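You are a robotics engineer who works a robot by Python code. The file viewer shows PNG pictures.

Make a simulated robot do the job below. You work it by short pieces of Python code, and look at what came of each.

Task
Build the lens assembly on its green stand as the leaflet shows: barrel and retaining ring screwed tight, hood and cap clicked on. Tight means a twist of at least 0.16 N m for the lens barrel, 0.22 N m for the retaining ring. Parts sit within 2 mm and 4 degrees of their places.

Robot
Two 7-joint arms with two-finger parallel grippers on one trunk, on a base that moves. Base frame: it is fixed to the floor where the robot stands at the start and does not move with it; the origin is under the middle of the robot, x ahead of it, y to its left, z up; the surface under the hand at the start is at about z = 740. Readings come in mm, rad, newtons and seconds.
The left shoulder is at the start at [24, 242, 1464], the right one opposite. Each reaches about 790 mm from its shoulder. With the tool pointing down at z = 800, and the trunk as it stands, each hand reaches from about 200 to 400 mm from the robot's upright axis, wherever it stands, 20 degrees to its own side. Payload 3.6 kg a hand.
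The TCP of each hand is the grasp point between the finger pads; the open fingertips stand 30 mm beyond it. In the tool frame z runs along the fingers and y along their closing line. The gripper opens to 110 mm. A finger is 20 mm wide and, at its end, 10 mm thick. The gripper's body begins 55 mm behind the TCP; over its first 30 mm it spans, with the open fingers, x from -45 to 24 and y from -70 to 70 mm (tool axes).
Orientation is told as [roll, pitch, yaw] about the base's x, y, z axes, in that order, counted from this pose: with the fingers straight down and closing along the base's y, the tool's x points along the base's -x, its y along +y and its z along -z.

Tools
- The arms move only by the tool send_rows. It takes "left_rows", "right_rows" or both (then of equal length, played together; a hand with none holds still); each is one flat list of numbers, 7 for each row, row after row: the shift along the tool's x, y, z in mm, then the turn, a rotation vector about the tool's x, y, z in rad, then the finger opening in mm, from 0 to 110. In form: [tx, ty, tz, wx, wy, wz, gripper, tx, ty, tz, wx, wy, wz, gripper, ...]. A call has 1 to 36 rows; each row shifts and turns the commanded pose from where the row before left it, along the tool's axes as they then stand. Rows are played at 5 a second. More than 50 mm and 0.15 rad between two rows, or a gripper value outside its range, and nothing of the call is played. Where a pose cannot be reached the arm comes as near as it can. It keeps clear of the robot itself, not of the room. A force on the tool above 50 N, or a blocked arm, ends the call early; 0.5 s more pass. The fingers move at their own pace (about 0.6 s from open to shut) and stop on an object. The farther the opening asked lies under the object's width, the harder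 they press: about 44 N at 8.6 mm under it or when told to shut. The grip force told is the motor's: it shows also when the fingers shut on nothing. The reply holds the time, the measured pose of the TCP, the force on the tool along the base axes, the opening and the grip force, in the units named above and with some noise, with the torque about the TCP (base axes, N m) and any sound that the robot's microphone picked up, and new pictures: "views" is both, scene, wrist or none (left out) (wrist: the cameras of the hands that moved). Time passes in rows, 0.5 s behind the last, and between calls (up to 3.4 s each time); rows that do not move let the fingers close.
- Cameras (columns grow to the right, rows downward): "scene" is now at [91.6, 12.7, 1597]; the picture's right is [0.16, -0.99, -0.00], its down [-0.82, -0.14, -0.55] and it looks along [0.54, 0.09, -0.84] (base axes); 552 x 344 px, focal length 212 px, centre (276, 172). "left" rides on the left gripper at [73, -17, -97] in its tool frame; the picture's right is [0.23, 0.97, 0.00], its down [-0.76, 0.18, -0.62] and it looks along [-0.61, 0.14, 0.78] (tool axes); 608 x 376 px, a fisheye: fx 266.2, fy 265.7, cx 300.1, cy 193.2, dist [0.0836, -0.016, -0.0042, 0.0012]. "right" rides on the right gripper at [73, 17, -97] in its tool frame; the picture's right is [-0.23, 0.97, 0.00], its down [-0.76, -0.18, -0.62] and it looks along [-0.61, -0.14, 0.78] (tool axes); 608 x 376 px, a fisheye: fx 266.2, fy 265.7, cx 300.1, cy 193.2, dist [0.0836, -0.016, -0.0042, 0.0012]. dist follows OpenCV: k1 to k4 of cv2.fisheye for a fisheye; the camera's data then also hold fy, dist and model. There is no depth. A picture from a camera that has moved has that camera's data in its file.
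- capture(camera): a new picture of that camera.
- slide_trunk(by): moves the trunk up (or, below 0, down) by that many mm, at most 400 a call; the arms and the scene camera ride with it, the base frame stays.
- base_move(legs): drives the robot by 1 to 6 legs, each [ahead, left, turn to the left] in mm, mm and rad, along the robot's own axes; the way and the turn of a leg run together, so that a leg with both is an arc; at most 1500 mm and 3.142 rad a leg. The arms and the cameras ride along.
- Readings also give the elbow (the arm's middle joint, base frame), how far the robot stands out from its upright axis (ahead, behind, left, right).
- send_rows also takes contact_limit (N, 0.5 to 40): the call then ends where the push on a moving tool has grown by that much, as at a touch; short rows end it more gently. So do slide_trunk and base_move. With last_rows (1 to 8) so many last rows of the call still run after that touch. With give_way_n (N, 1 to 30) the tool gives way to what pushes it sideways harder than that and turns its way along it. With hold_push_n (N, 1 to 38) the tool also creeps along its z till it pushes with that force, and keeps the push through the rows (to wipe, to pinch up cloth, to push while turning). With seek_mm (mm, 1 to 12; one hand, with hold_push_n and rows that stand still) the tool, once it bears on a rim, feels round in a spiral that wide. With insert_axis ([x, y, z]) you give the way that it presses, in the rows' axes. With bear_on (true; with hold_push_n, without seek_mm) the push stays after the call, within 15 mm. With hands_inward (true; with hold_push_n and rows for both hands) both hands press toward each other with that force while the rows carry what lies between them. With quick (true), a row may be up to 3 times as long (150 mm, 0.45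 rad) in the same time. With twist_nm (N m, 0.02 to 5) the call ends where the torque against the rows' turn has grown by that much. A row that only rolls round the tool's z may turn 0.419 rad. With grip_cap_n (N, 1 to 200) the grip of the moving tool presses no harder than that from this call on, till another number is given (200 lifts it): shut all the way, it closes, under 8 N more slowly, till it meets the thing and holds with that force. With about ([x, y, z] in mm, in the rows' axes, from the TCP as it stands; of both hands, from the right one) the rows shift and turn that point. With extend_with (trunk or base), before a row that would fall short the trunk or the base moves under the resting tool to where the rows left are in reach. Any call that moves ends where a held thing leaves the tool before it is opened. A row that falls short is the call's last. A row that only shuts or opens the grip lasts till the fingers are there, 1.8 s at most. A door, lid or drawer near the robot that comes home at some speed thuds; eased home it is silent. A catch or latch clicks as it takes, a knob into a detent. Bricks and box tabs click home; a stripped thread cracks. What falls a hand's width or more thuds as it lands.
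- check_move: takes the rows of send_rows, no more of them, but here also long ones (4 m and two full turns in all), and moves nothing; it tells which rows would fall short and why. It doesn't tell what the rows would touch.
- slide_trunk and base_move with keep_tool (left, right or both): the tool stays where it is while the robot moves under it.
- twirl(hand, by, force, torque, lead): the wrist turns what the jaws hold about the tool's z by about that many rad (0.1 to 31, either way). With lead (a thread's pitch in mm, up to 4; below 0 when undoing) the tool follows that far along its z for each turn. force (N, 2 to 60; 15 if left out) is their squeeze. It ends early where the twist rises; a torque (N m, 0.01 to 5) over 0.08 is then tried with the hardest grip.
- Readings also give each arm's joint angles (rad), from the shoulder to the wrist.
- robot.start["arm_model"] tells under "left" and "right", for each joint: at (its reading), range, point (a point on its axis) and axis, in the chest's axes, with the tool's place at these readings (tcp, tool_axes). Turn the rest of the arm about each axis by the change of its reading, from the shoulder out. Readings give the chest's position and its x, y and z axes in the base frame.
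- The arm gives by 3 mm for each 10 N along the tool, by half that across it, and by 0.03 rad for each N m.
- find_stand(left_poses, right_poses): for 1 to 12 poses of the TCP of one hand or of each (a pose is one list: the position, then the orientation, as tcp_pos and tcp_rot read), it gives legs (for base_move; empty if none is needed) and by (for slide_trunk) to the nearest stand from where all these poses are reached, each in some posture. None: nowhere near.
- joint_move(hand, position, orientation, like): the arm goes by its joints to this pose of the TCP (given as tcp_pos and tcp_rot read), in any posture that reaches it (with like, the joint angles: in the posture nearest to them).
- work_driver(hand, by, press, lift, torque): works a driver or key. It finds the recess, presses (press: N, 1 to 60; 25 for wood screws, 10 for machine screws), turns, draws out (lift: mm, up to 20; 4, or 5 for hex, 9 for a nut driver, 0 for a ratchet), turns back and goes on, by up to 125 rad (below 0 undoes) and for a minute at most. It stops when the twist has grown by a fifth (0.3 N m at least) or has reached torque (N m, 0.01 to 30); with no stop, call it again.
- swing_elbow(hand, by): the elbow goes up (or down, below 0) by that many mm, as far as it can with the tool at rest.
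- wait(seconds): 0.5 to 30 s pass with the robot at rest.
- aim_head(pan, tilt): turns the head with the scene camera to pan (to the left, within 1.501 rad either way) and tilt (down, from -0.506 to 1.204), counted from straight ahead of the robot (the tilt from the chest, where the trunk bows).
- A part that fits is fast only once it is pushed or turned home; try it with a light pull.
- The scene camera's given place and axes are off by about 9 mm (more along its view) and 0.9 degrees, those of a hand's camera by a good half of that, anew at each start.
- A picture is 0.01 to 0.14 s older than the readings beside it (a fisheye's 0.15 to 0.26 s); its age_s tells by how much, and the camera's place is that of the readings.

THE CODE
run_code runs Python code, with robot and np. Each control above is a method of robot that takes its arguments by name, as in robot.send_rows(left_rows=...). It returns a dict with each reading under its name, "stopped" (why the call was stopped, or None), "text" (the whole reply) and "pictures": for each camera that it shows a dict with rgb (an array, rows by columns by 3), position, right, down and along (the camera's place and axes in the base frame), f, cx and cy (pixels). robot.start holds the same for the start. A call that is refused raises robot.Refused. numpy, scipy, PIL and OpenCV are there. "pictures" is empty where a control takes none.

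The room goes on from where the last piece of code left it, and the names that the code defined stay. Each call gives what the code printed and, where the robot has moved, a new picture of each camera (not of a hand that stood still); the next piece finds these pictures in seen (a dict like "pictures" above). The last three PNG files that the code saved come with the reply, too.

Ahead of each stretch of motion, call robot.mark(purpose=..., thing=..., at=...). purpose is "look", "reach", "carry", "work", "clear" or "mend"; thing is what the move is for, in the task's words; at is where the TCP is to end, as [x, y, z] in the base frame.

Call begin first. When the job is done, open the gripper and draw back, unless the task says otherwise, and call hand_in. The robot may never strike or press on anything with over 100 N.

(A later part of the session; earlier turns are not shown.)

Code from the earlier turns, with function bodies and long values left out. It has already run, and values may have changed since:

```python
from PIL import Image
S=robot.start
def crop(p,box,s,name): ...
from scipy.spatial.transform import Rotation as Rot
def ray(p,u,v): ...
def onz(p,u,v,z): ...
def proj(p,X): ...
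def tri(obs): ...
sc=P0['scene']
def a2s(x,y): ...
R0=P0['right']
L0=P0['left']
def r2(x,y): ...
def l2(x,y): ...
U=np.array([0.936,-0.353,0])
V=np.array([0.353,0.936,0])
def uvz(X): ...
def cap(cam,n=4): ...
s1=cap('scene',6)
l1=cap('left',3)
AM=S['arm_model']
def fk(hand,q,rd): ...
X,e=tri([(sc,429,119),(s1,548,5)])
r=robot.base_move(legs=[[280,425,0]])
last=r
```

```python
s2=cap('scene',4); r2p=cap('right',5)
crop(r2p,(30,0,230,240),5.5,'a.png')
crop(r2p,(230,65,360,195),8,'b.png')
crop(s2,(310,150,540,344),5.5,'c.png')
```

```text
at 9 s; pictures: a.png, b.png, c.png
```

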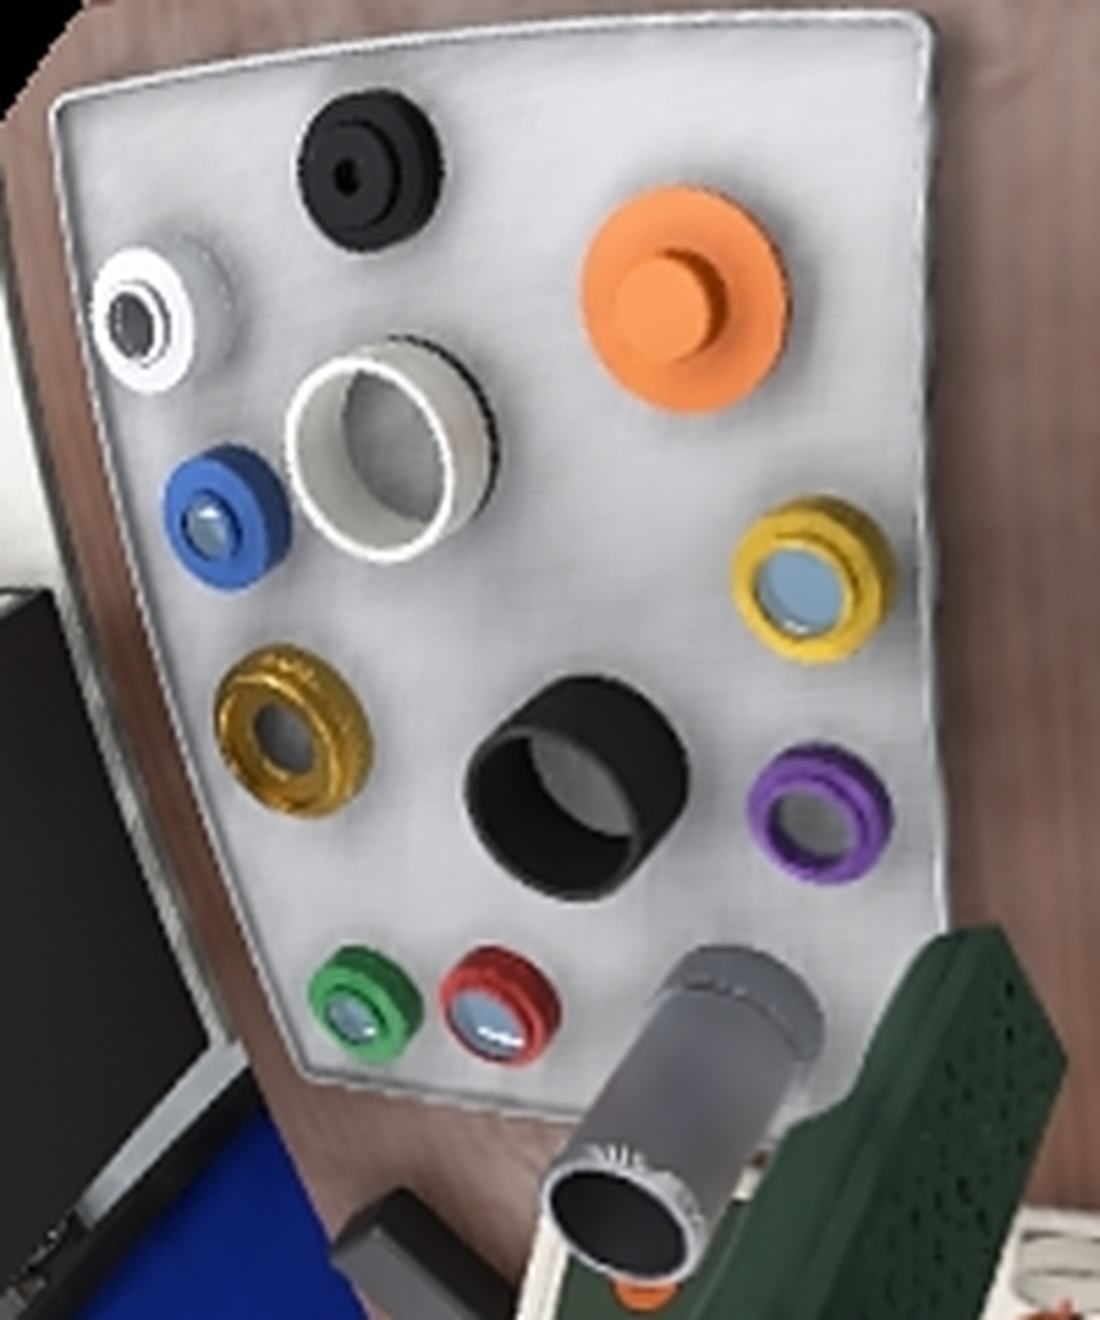

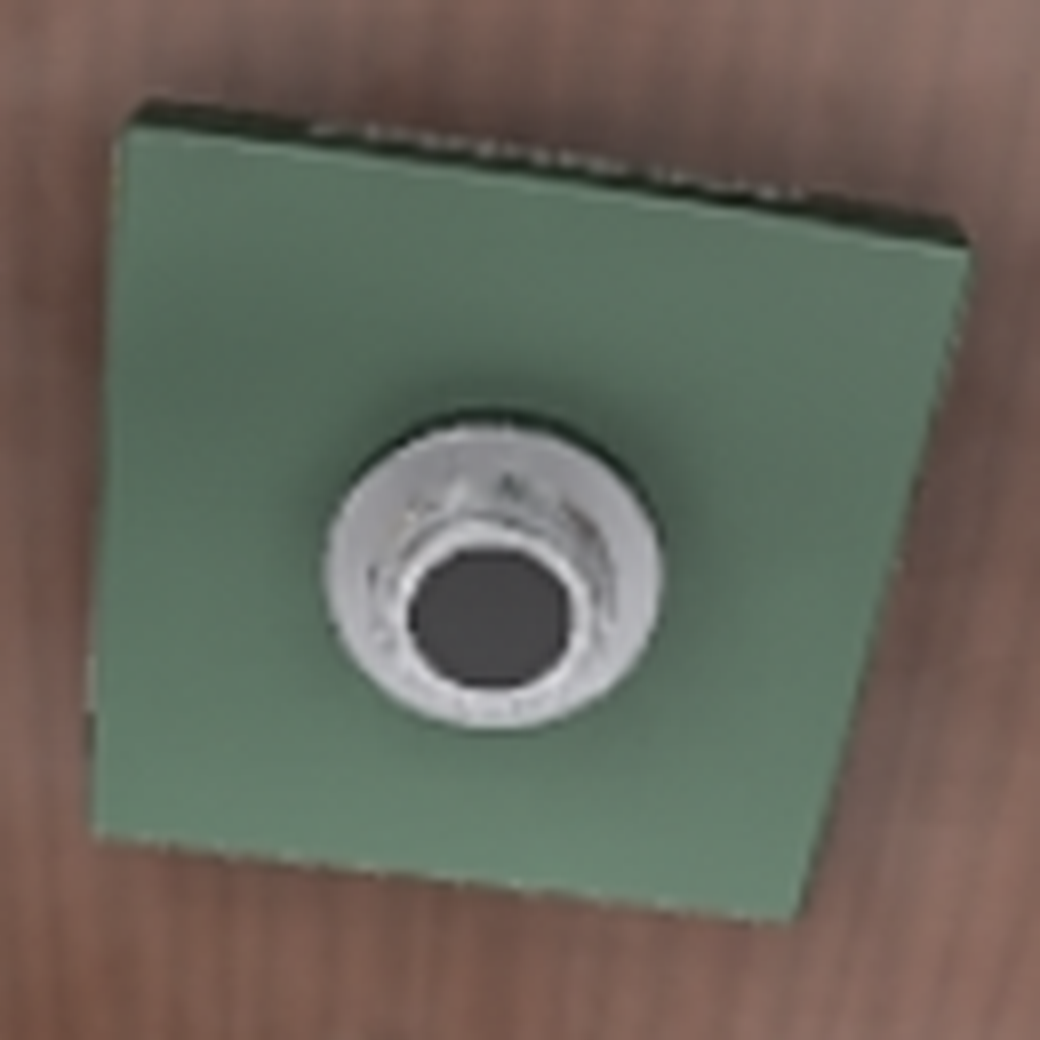

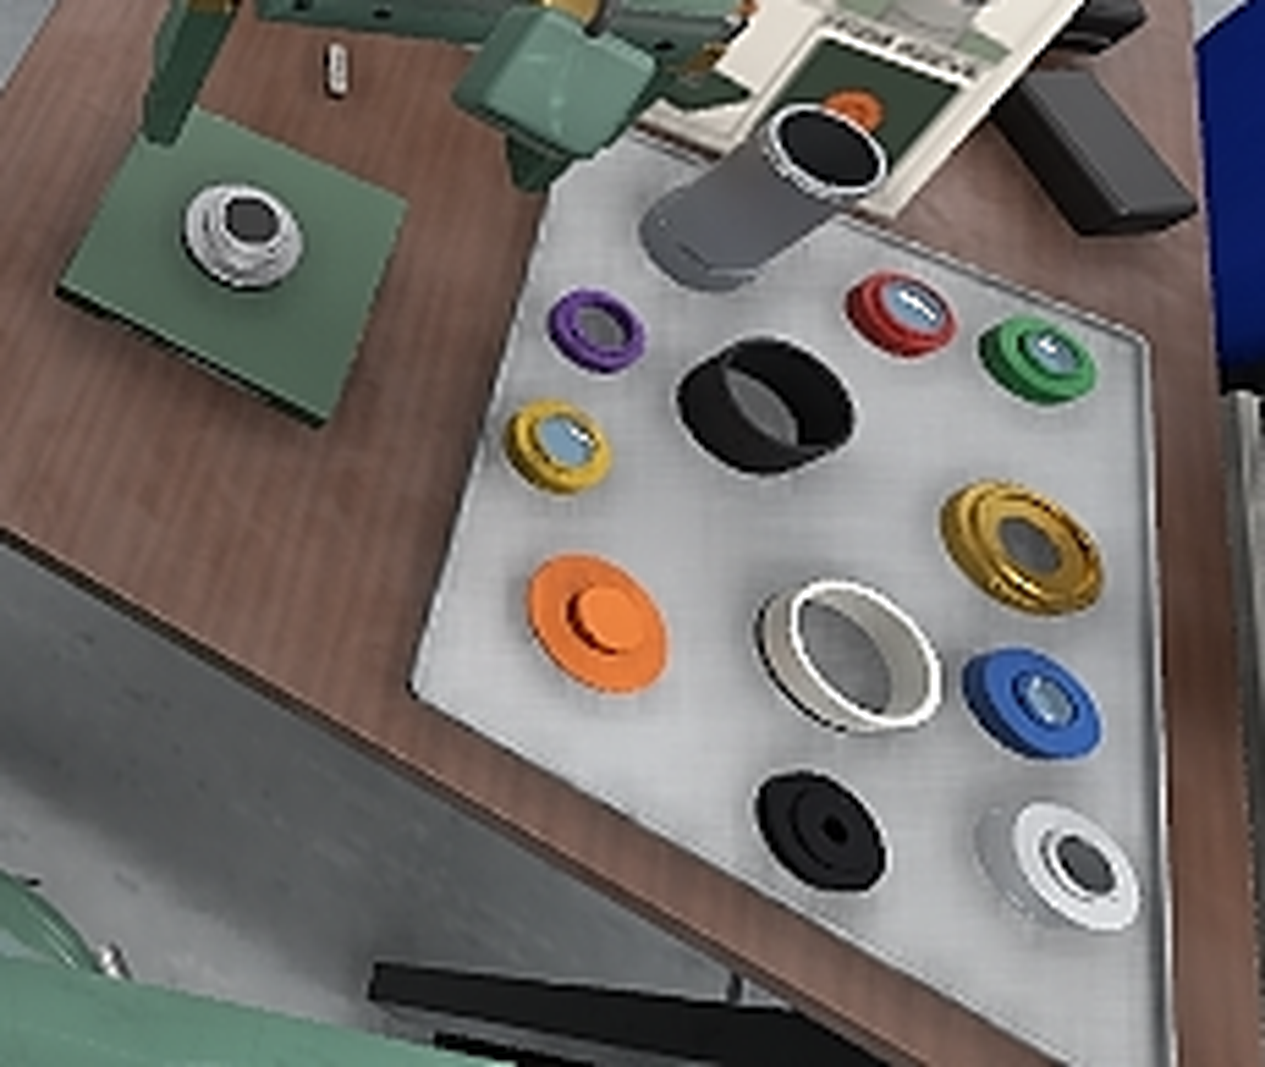

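```python
from scipy.optimize import least_squares
RD=np.diag([-1.,1,-1])
def rpy2R(a): return Rot.from_euler('xyz',a).as_matrix()@RD
def R2rpy(R): return Rot.from_matrix(R@RD).as_euler('xyz')
def ra(x,y): return (30+x/5.5-0.5,y/5.5-0.5)
def rb(x,y): return (230+x/8-0.5,65+y/8-0.5)
def sc2(x,y): return (310+x/5.5-0.5,150+y/5.5-0.5)
def sb1(x,y): return (190+x/6-0.5,70+y/6-0.5)
feat={'white':[(r2p,*ra(131,323)),(s2,*sc2(1084,864)),(s1,*sb1(743,628)),(R0,*r2(305,312))],
'blue':[(r2p,*ra(209,524)),(s2,*sc2(1046,701)),(s1,*sb1(780,543)),(R0,*r2(270,440))],
'gold':[(r2p,*ra(283,738)),(s2,*sc2(1029,545)),(s1,*sb1(823,456)),(R0,*r2(231,566))],
'green':[(r2p,*ra(351,1018)),(s2,*sc2(1050,352)),(s1,*sb1(901,334)),(R0,*r2(160,722))],
'red':[(r2p,*ra(489,1022)),(s2,*sc2(914,303)),(s1,*sb1(805,302)),(R0,*r2(280,724))],
'black':[(r2p,*ra(348,177)),(s2,*sc2(833,828)),(s1,*sb1(575,620))],
'orange':[(r2p,*ra(662,309)),(s2,*sc2(612,614)),(s1,*sb1(458,490))],
'yellow':[(r2p,*ra(801,591)),(s2,*sc2(567,438)),(s1,*sb1(477,389))],
'purple':[(r2p,*ra(811,826)),(s2,*sc2(602,323)),(s1,*sb1(547,320))],
'sleeve':[(r2p,*ra(554,812)),(s2,*sc2(789,394)),(s1,*sb1(649,350))],
'hood':[(r2p,*ra(369,458)),(s2,*sc2(865,653)),(s1,*sb1(642,509))],
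'barrel':[(r2p,*ra(620,1221)),(s2,*sc2(828,148)),(s1,*sb1(677,147))],
'mount':[(r2p,*rb(490,617)),(s2,*sc2(251,219)),(s1,*sb1(260,241))],
'c_nr':[(r2p,*rb(122,124)),(s2,*sc2(328,416)),(s1,*sb1(295,381))],
'c_nl':[(r2p,*rb(973,251)),(s2,*sc2(58,283)),(s1,*sb1(108,301))],
'c_fl':[(r2p,*rb(795,921)),(s1,*sb1(245,174))],
'c_fr':[(r2p,*rb(91,832)),(s2,*sc2(407,204)),(s1,*sb1(420,244))],
't_nl':[(r2p,*ra(928,14)),(s2,*sc2(410,688)),(s1,*sb1(295,548)),(R0,*r2(832,258))],
't_fr':[(r2p,*ra(303,1077)),(s2,*sc2(1146,339)),(s1,*sb1(994,332)),(R0,*r2(58,748))]}
PX={}
for k,o in feat.items():
    X,e=tri(o);PX[k]=X;print(k,np.round(X,1),uvz(X),[list(x) for x in e])
ps=np.array([robot.capture(camera='right')['pictures']['right']['position'] for _ in range(6)]);print(ps)
def ik(hand,pos,R,q0,rd,elz=None):
    rg=np.array(AM[hand]['range'])
    def f(q):
        t,Rr,pts=fk(hand,q,rd)
        e=[(t-pos)/100,Rot.from_matrix(Rr@R.T).as_rotvec()]
        e.append([(pts[3][2]-elz)/1000] if elz else (q-q0)*0.01)
        return np.concatenate(e)
    s=least_squares(f,q0)
    t,Rr,pts=fk(hand,s.x,rd)
    return s.x,np.linalg.norm(t-pos),pts[3]
q0=np.array(last['right_joint angles'])
np.set_printoptions(suppress=True,linewidth=160,precision=3)
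for n in ['mount','red','green','purple','black','white','blue']:
    for elz in (1000,1080,1160):
        q,e,el=ik('right',np.array([*PX[n][:2],780 if n!='mount' else 820]),rpy2R([0,0,0]),q0,last,elz)
        print(n,np.round(q,2),round(e,1),np.round(el))
```

```text
white [529.8 -44.2 766.2] [512. 146. 766.] [[np.float64(-0.5), np.float64(-0.2)], [np.float64(-1.6), np.float64(1.3)], [np.float64(0.2), np.float64(-1.2)], [np.float64(-1.1), np.float64(0.2)]]
blue [594.4 -61.3 757.4] [578. 152. 757.] [[np.float64(-0.5), np.float64(0.0)], [np.float64(-1.4), np.float64(1.0)], [np.float64(0.1), np.float64(-0.9)], [np.float64(-0.8), np.float64(0.3)]]
gold [666.7 -84.  752.9] [654. 157. 753.] [[np.float64(-0.3), np.float64(-0.1)], [np.float64(-1.3), np.float64(0.9)], [np.float64(0.3), np.float64(-1.0)], [np.float64(-0.6), np.float64(-0.0)]]
green [ 770.5 -130.   756.4] [767. 150. 756.] [[np.float64(0.4), np.float64(0.0)], [np.float64(-0.7), np.float64(1.2)], [np.float64(0.7), np.float64(-0.6)], [np.float64(0.5), np.float64(0.5)]]
red [786.8 -67.3 758.5] [760. 215. 758.] [[np.float64(-0.2), np.float64(0.4)], [np.float64(-1.0), np.float64(1.1)], [np.float64(0.2), np.float64(-0.6)], [np.float64(-0.2), np.float64(0.4)]]
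black [528.3  42.  753.4] [480. 226. 753.] [[np.float64(-0.2), np.float64(-0.4)], [np.float64(-1.4), np.float64(1.1)], [np.float64(0.8), np.float64(-1.0)]]
orange [599.5 120.4 759.8] [519. 324. 760.] [[np.float64(-0.8), np.float64(-0.3)], [np.float64(-1.4), np.float64(0.6)], [np.float64(0.6), np.float64(-0.7)]]
yellow [682.1 124.2 756.8] [595. 357. 757.] [[np.float64(-0.4), np.float64(-0.9)], [np.float64(-1.2), np.float64(0.6)], [np.float64(0.7), np.float64(-0.9)]]
purple [751.   92.1 753.5] [670. 351. 753.] [[np.float64(0.2), np.float64(-0.9)], [np.float64(-0.7), np.float64(0.6)], [np.float64(0.6), np.float64(-0.9)]]
sleeve [715.5  24.3 773.8] [661. 275. 774.] [[np.float64(-0.5), np.float64(-0.6)], [np.float64(-1.5), np.float64(0.8)], [np.float64(0.7), np.float64(-1.1)]]
hood [600.8  15.3 763. ] [557. 226. 763.] [[np.float64(-0.6), np.float64(-0.3)], [np.float64(-1.5), np.float64(0.6)], [np.float64(0.6), np.float64(-0.8)]]
barrel [814.8  25.1 844.3] [754. 311. 844.] [[np.float64(0.0), np.float64(-0.8)], [np.float64(-0.9), np.float64(0.8)], [np.float64(0.5), np.float64(-1.1)]]
mount [769.4 280.6 776.6] [621. 534. 777.] [[np.float64(-0.1), np.float64(-2.5)], [np.float64(-1.0), np.float64(0.3)], [np.float64(0.9), np.float64(-1.2)]]
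c_nr [675.6 237.2 750.8] [549. 460. 751.] [[np.float64(-0.2), np.float64(-0.8)], [np.float64(-1.0), np.float64(0.7)], [np.float64(0.7), np.float64(-0.9)]]
c_nl [730.  376.8 746.5] [550. 610. 746.] [[np.float64(-1.0), np.float64(-2.7)], [np.float64(-1.4), np.float64(0.1)], [np.float64(1.0), np.float64(-1.1)]]
c_fl [868.8 325.1 746.3] [698. 611. 746.] [[np.float64(1.4), np.float64(-2.9)], [np.float64(0.8), np.float64(-1.0)]]
c_fr [808.8 186.  754.1] [691. 460. 754.] [[np.float64(0.1), np.float64(-2.5)], [np.float64(-0.7), np.float64(0.1)], [np.float64(0.8), np.float64(-1.1)]]
t_nl [555.3 208.1 748.3] [446. 391. 748.] [[np.float64(-1.2), np.float64(-1.1)], [np.float64(-1.1), np.float64(0.4)], [np.float64(-0.0), np.float64(-1.5)], [np.float64(-1.4), np.float64(-1.0)]]
t_fr [ 792.3 -190.5  747. ] [809. 101. 747.] [[np.float64(0.1), np.float64(-0.2)], [np.float64(-1.3), np.float64(1.2)], [np.float64(0.6), np.float64(-0.6)], [np.float64(0.2), np.float64(0.9)]]
[[ 603.1  331.  1120.1]
 [ 603.1  331.  1120.1]
 [ 603.1  331.  1120.1]
 [ 603.1  331.  1120.1]
 [ 603.1  331.  1120.1]
 [ 603.1  331.  1120.1]]
mount [ 0.92  0.5  -1.02  1.61 -2.94  2.05 -2.95] 0.0 [ 568.   73. 1000.]
mount [ 1.29  0.6  -1.56  1.61 -2.42  1.63 -2.58] 0.0 [ 607.   51. 1080.]
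mount [ 1.65  0.52 -2.08  1.61 -1.99  1.21 -2.34] 0.0 [ 639.   70. 1160.]
red [ 0.69  0.7  -0.23  1.   -3.03  1.87 -3.93] 0.0 [ 508.    6. 1000.]
red [ 1.06  0.98 -1.23  1.   -2.16  1.42 -3.54] 0.0 [ 520.  -41. 1080.]
red [ 1.67  0.86 -2.49  1.   -1.2   0.93 -3.48] 0.0 [ 573.  -23. 1160.]
green [ 0.74  0.61  0.17  0.8  -3.38  1.9  -4.26] 0.0 [ 525.   20. 1000.]
green [ 1.04  0.99 -1.18  0.8  -2.11  1.41 -3.77] 0.0 [ 517.  -43. 1080.]
green [ 1.7   0.68 -3.13  0.8  -0.23  0.88 -4.05] 0.0 [ 600.    6. 1160.]
purple [ 0.62  0.81 -0.67  1.57 -2.82  1.85 -3.28] 0.0 [ 482.  -12. 1000.]
purple [ 1.08  0.98 -1.4   1.57 -2.34  1.44 -2.93] 0.0 [ 519.  -42. 1080.]
purple [ 1.64  0.9  -2.23  1.57 -1.89  1.   -2.7 ] 0.0 [ 568.  -28. 1160.]
black [-0.51  0.77  0.23  2.21 -2.99  1.87 -3.45] 0.0 [ 247.  -22. 1000.]
black [ 2.53  2.   -3.05  2.21 -2.7   1.48 -2.99] 0.0 [ 292.  -85. 1080.]
black [ 2.88  1.61 -3.63  2.21 -2.53  1.07 -2.55] 0.0 [ 372. -111. 1160.]
white [ 2.63  2.41 -2.68  2.   -2.89  1.86 -3.74] 0.0 [ 243.  -19. 1000.]
white [ 2.4   2.09 -2.76  2.   -2.55  1.46 -3.35] 0.0 [ 264.  -77. 1080.]
white [ 1.92  1.76 -2.56  2.   -2.29  1.05 -3.  ] 0.0 [ 321. -109. 1160.]
blue [ 2.88  2.28 -2.87  1.8  -2.84  1.85 -3.72] 0.0 [ 307.  -42. 1000.]
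blue [ 2.77  1.95 -3.07  1.8  -2.44  1.45 -3.35] 0.0 [ 328.  -91. 1080.]
blue [ 0.26  1.53 -0.86  1.8  -2.1   1.02 -3.06] 0.0 [ 381. -110. 1160.]
at 9 s; pictures: none, as the robot has not moved
```

```python
from scipy.spatial.transform import Slerp
def pose(hand,rd=None):
    rd=rd or last
    return np.array(rd[hand+'_tcp_pos'],float),rpy2R(rd[hand+'_tcp_rot'])
def smooth_poly(P,rad):
    P=[np.array(p,float) for p in P];out=[P[0]]
    for i in range(1,len(P)-1):
        a,b,c=P[i-1],P[i],P[i+1];la=np.linalg.norm(a-b);lc=np.linalg.norm(c-b)
        rr=rad[i-1] if hasattr(rad,'__len__') else rad
        p0=b+(a-b)/la*min(rr,la*(0.5 if i>1 else 0.8));p2=b+(c-b)/lc*min(rr,lc*(0.5 if i<len(P)-2 else 0.8))
        for t in np.linspace(0,1,12): out.append((1-t)**2*p0+2*t*(1-t)*b+t*t*p2)
    out.append(P[-1]);return np.array(out)
def prof(n):
    k=min(3,max(1,n//2));w=np.ones(n)
    for i in range(k): w[i]=min(w[i],(i+1)/(k+1));w[-1-i]=min(w[-1-i],(i+1)/(k+1))
    return np.cumsum(w)/w.sum()
def plan(hand,wps,rpy,g,v=36,w=0.12,rad=50,n=None,rwin=(0,1),gwin=(0,1),start=None):
    p0,R0_=start or pose(hand)
    R1=R0_ if rpy is None else rpy2R(rpy)
    C=smooth_poly([p0]+list(wps),rad);s=np.r_[0,np.cumsum(np.linalg.norm(np.diff(C,axis=0),axis=1))];L=max(s[-1],1e-6)
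    rv=Rot.from_matrix(R0_.T@R1).as_rotvec();ang=np.linalg.norm(rv)/(rwin[1]-rwin[0])
    if n is None:
        n=1
        while np.max(np.diff(np.r_[0,prof(n)]))*max(L/v,ang/w)>1: n+=1
    g0,g1=g if hasattr(g,'__len__') else (g,g)
    T=[]
    for f in prof(n):
        p=np.array([np.interp(f*L,s,C[:,i]) for i in range(3)])
        fr=np.clip((f-rwin[0])/(rwin[1]-rwin[0]),0,1);fg=np.clip((f-gwin[0])/(gwin[1]-gwin[0]),0,1)
        T.append((p,R0_@Rot.from_rotvec(rv*fr).as_matrix(),g0+(g1-g0)*fg))
    return T
def rows(hand,T):
    p,R=pose(hand);out=[]
    for q,Q,g in T:
        out+= [*(R.T@(q-p)),*Rot.from_matrix(R.T@Q).as_rotvec(),g];p,R=q,Q
    return [float(round(x,5)) for x in out]
def brief(r,hands=('right',)):
    std=('clock','left_','right_','trunk','robot x','stands out','chest','head pan')
    print('t',r['clock'],'stopped:',r['stopped'],[l for l in r['text'].split('\n') if not l.startswith(std)])
    for h in hands: print(' ',h,r[h+'_tcp_pos'],r[h+'_tcp_rot'],'F',r[h+'_force'],'M',r[h+'_moment'],'open',r[h+'_opening'],r[h+'_grasp_force'],'\n    q',r[h+'_joint angles'],'el',r[h+'_elbow'],'chest',r['chest position'])
def send(right=None,left=None,**kw):
    global last
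    a={}
    if right: a['right_rows']=rows('right',right)
    if left: a['left_rows']=rows('left',left)
    last=robot.send_rows(**a,**kw);brief(last,[h for h,t in (('right',right),('left',left)) if t]);return last
def check(right=None,left=None):
    a={}
    if right: a['right_rows']=rows('right',right)
    if left: a['left_rows']=rows('left',left)
    r=robot.check_move(**a);print(r['text']);return r
def W(u,v,z): 
    M=np.array([U[:2],V[:2]]);return np.r_[np.linalg.solve(M,[u,v]),z]
LRPY=[0,-0.785,-1.13]
Ltip=W(515,640,845);Lt=Ltip-30*rpy2R(LRPY)[:,2];print(Lt)
TR=plan('right',[[787,-67,965],[787,-67,875]],[0,0,-1.1],(110,60),rad=90,rwin=(0,0.85))
TL=plan('left',[Lt+[0,90,15],Lt],LRPY,110,n=len(TR))
print(len(TR));c=check(TR,TL);print(c)
```

```text
[698.414 436.129 866.222]
16
every row is in reach
{'stopped': None, 'text': 'every row is in reach', 'every row is in reach': '', 'pictures': {}}
at 9 s; pictures: scene
```

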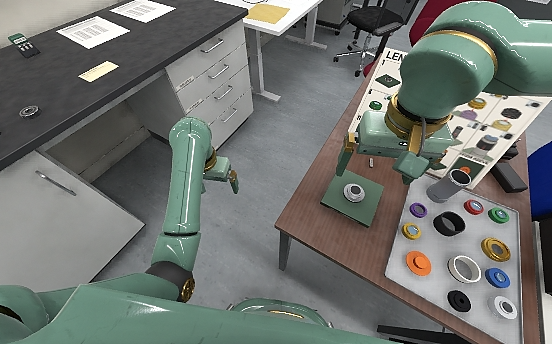

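```python
VIEWS={}
def store(name,cam,n=4):
    p=cap(cam,n);p['cam']=cam
    if cam!='scene': p['tcp']=pose(cam);p['open']=last[cam+'_opening']
    VIEWS[name]=p;return p
r2p['cam']='right';r2p['tcp']=pose('right');r2p['open']=110;VIEWS['r2']=r2p
R0['cam']='right';R0['tcp']=pose('right',S);R0['open']=110;VIEWS['r0']=R0
robot.mark(purpose="reach",thing="red lens element",at=[787,-67,875])
send(TR,TL)
p=store('red_pre','right');pl=store('l_0','left');s3=store('s3','scene')
crop(p,(0,0,608,376),2.4,'a.png');crop(pl,(0,0,608,376),2.4,'b.png');crop(s3,(340,40,552,200),6,'c.png')
```

```text
t 12.9 stopped: None ["left joints allow a turn about the tool's z of: [5.236, -0.349]", "right joints allow a turn about the tool's z of: [5.411, -0.698]"]
  right [785.6, -68.0, 874.8] [0.004, 0.005, -1.101] F [0.0, 0.1, -0.9] M [-0.01, 0.02, 0.04] open 61.4 0.0 
    q [1.592, 1.141, -1.824, 1.253, -1.908, 1.431, -2.339] el [511.9, -70.4, 1165.4] chest [335.0, 441.9, 1194.9]
  left [698.2, 437.8, 864.9] [0.002, -0.785, -1.132] F [-0.2, -0.8, -0.6] M [-0.04, -0.01, 0.01] open 110.0 0.0 
    q [0.222, 0.021, -0.45, 2.028, 1.042, -1.728, -0.038] el [404.1, 678.2, 882.5] chest [335.0, 441.9, 1194.9]
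at 13 s; pictures: scene, right, left, a.png, b.png, c.png
```

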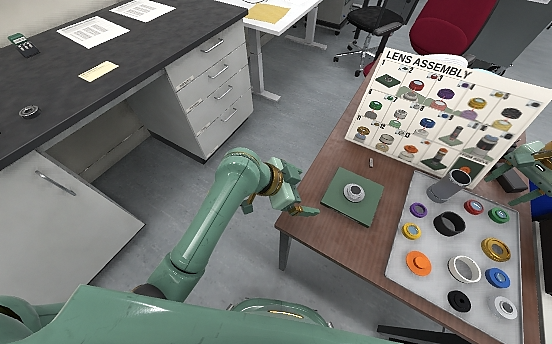

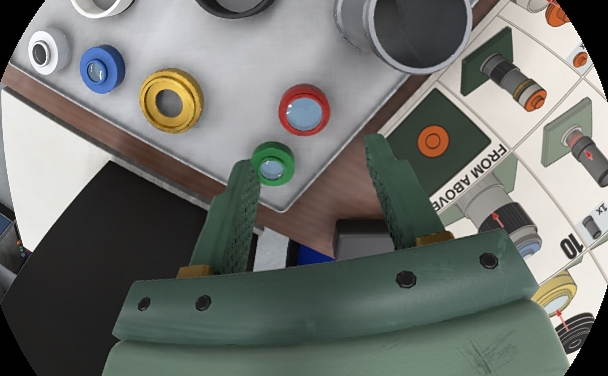

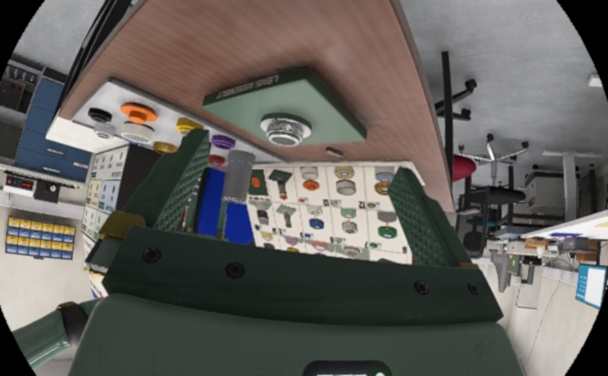

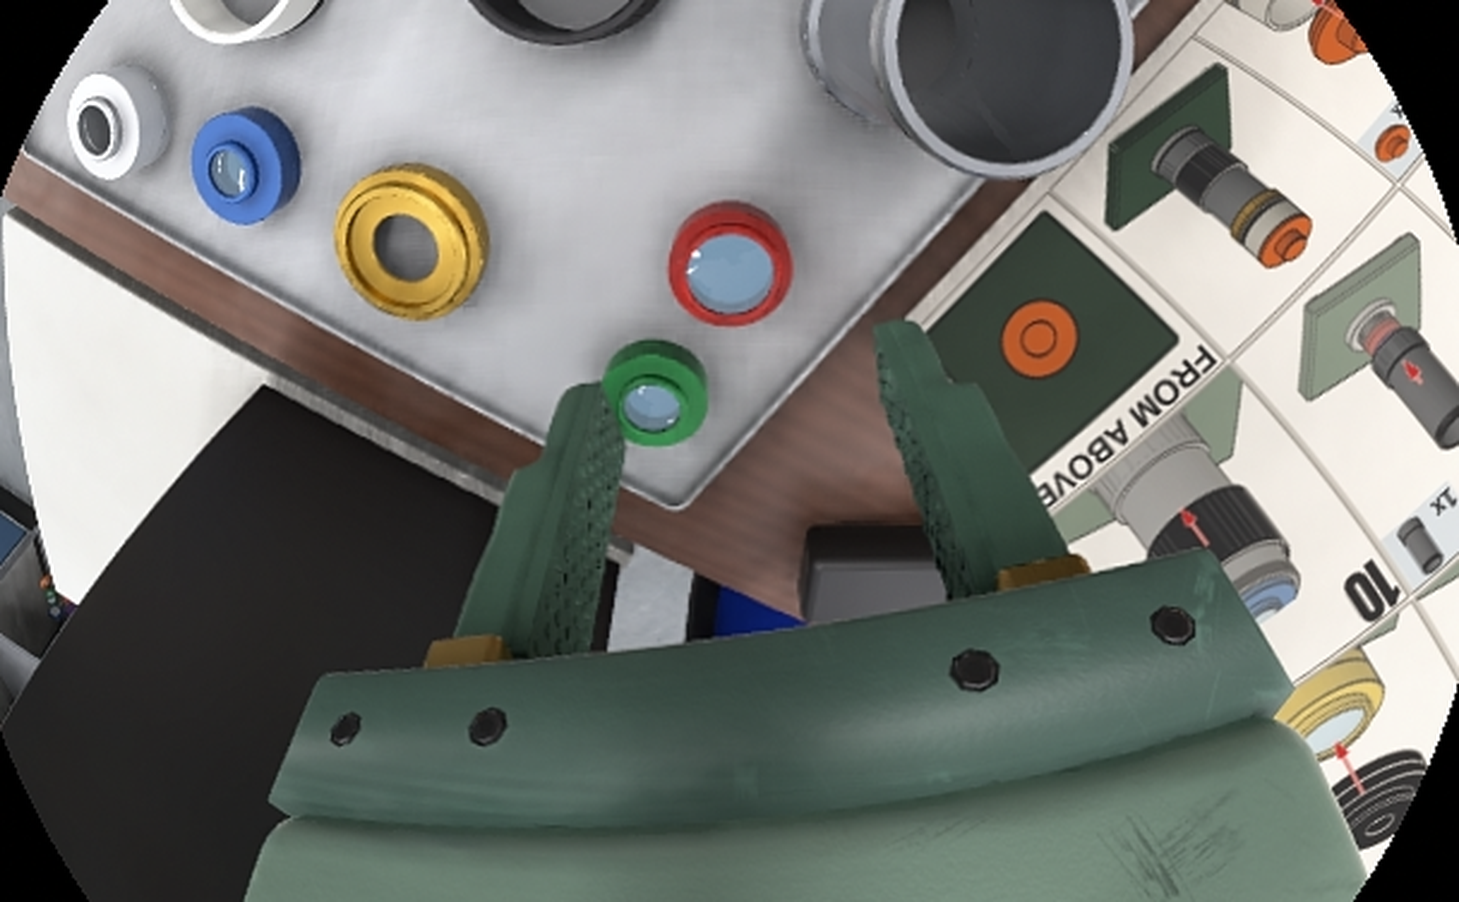

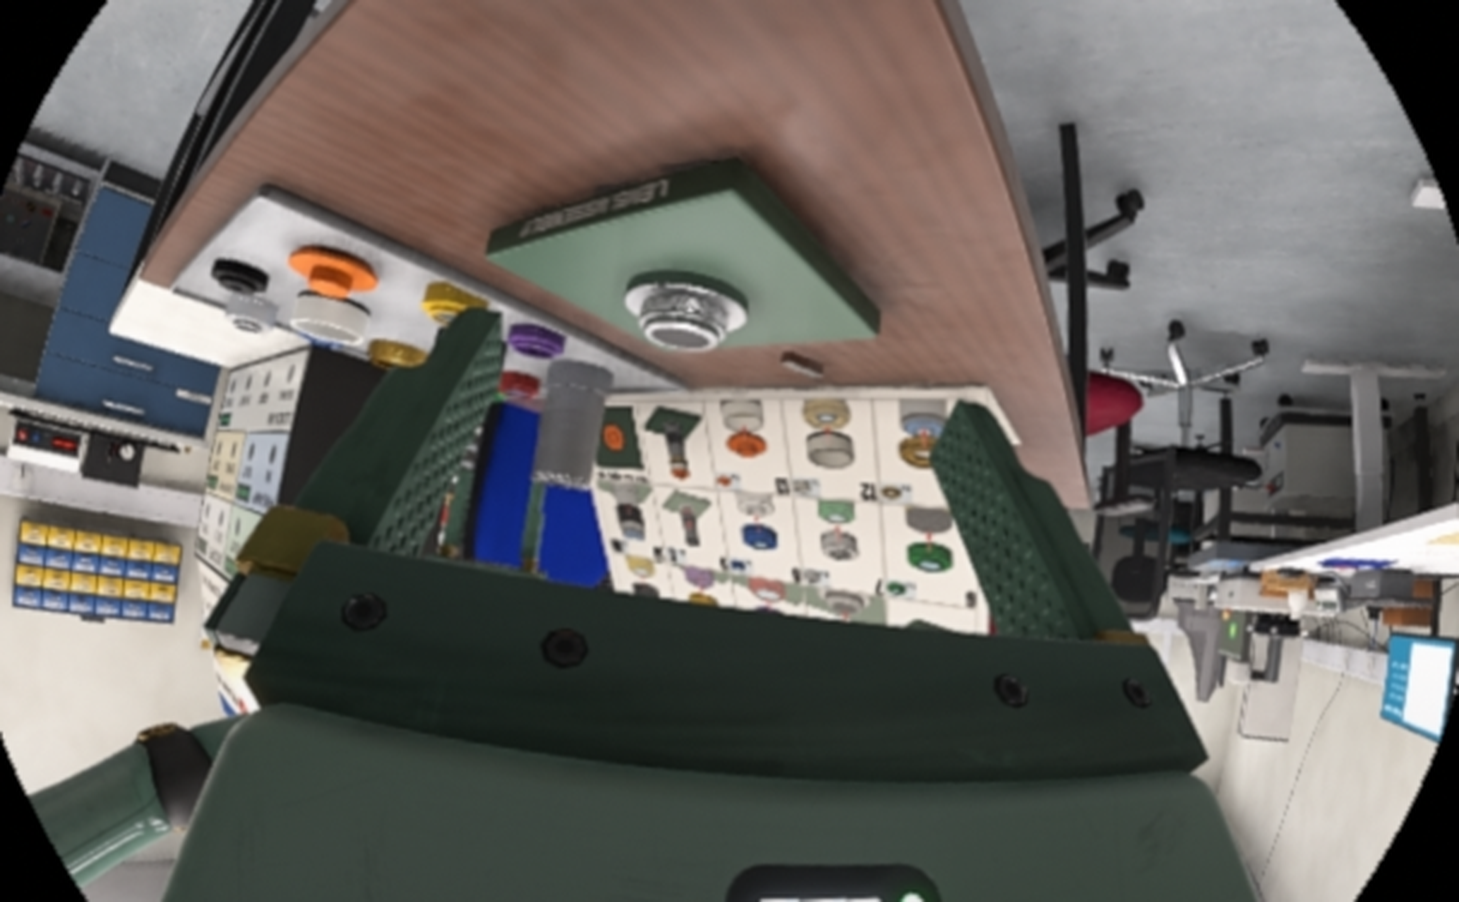

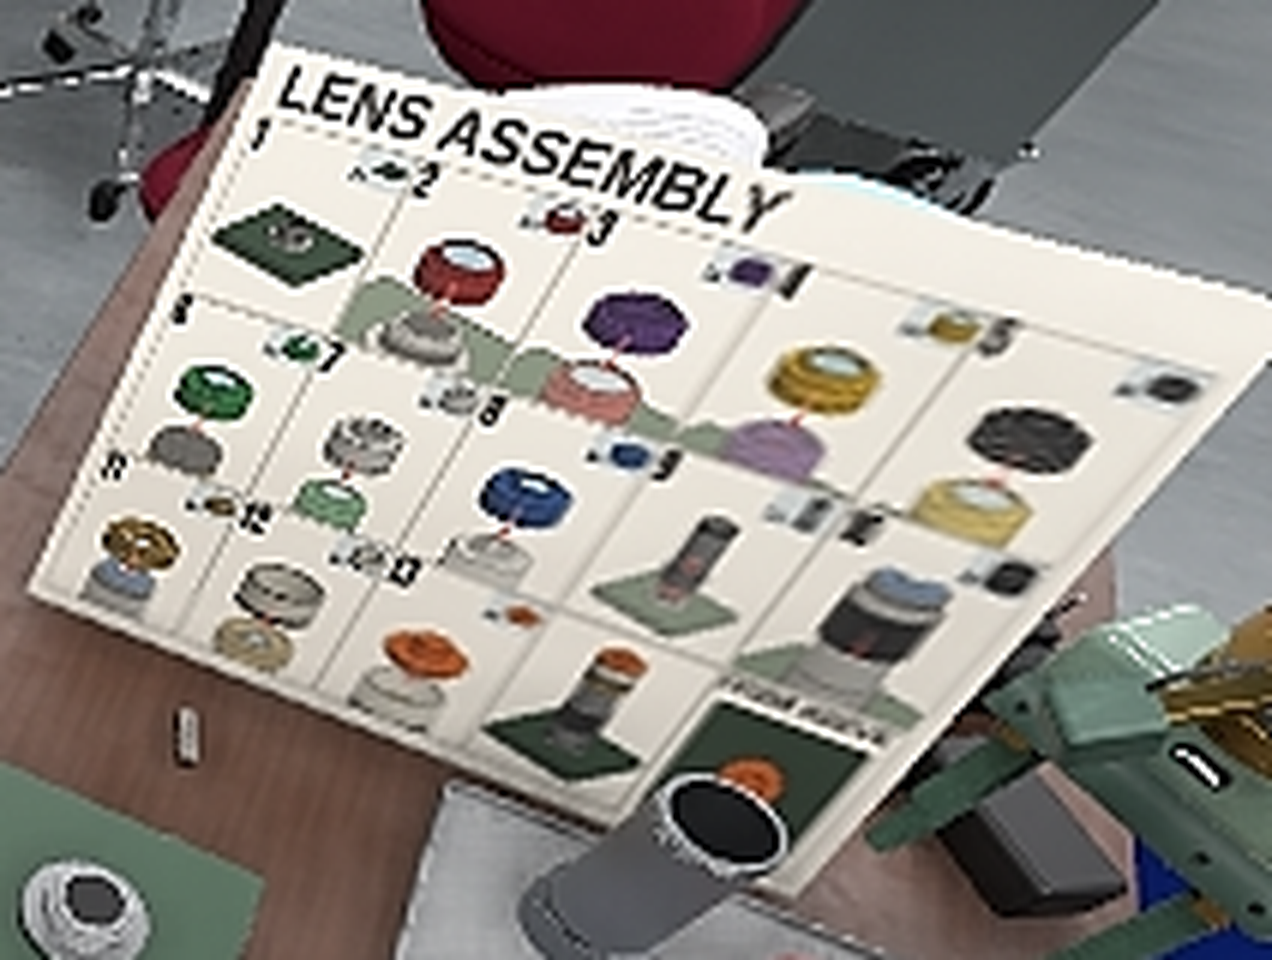

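```python
from PIL import ImageDraw
def tile(items,name,cols=2):
    w=max(i.size[0] for i in items);h=max(i.size[1] for i in items);rws=-(-len(items)//cols)
    o=Image.new('RGB',(w*cols,h*rws))
    for k,i in enumerate(items): o.paste(i,((k%cols)*w,(k//cols)*h))
    o.save(name)
def zoom(p,c,half,size=600,marks=(),gam=1.0,flip=False):
    x0=int(round(c[0]-half));y0=int(round(c[1]-half));s=size/(2*half)
    a=(255*(p['rgb']/255.)**gam).astype(np.uint8)
    im=Image.fromarray(a).crop((x0,y0,x0+2*half,y0+2*half)).resize((size,size),Image.BICUBIC)
    d=ImageDraw.Draw(im)
    for pts,col in marks:
        for u,v in pts:
            x=(u+0.5-x0)*s;y=(v+0.5-y0)*s;d.ellipse((x-1.2,y-1.2,x+1.2,y+1.2),fill=col)
    if flip: im=im.rotate(180);d=ImageDraw.Draw(im)
    d.text((3,3),f"{x0},{y0} x{s:.2f}",fill='yellow')
    return im
its=[]
for v in (r2p,p):
    t,R=v['tcp']
    print(R.T@(v['position']-t),R.T@v['right'],R.T@v['down'],R.T@v['along'])
    for sg in (-1,1):
        y=sg*v['open']/2
        P=np.array([[10,y,30],[-10,y,30],[10,y+sg*10,30],[10,y,20],[10,y,10],[10,y,0],[-10,y,20],[-10,y,10]])@R.T+t
        uv=proj(v,P);its.append(zoom(v,uv[0]+[0,12],25,600,[(uv,'red')],0.6))
tile(its,'a.png')
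crop(p,(20,20,340,220),4.5,'b.png')
crop(p,(440,10,608,220),5,'c.png')
```

```text
[ 73.264  16.88  -97.42 ] [-0.229  0.973 -0.002] [-0.761 -0.18  -0.623] [-0.607 -0.141  0.782]
[ 73.696  15.464 -97.472] [-0.228  0.974  0.003] [-0.761 -0.177 -0.624] [-0.607 -0.145  0.782]
at 13 s; pictures: a.png, b.png, c.png
```

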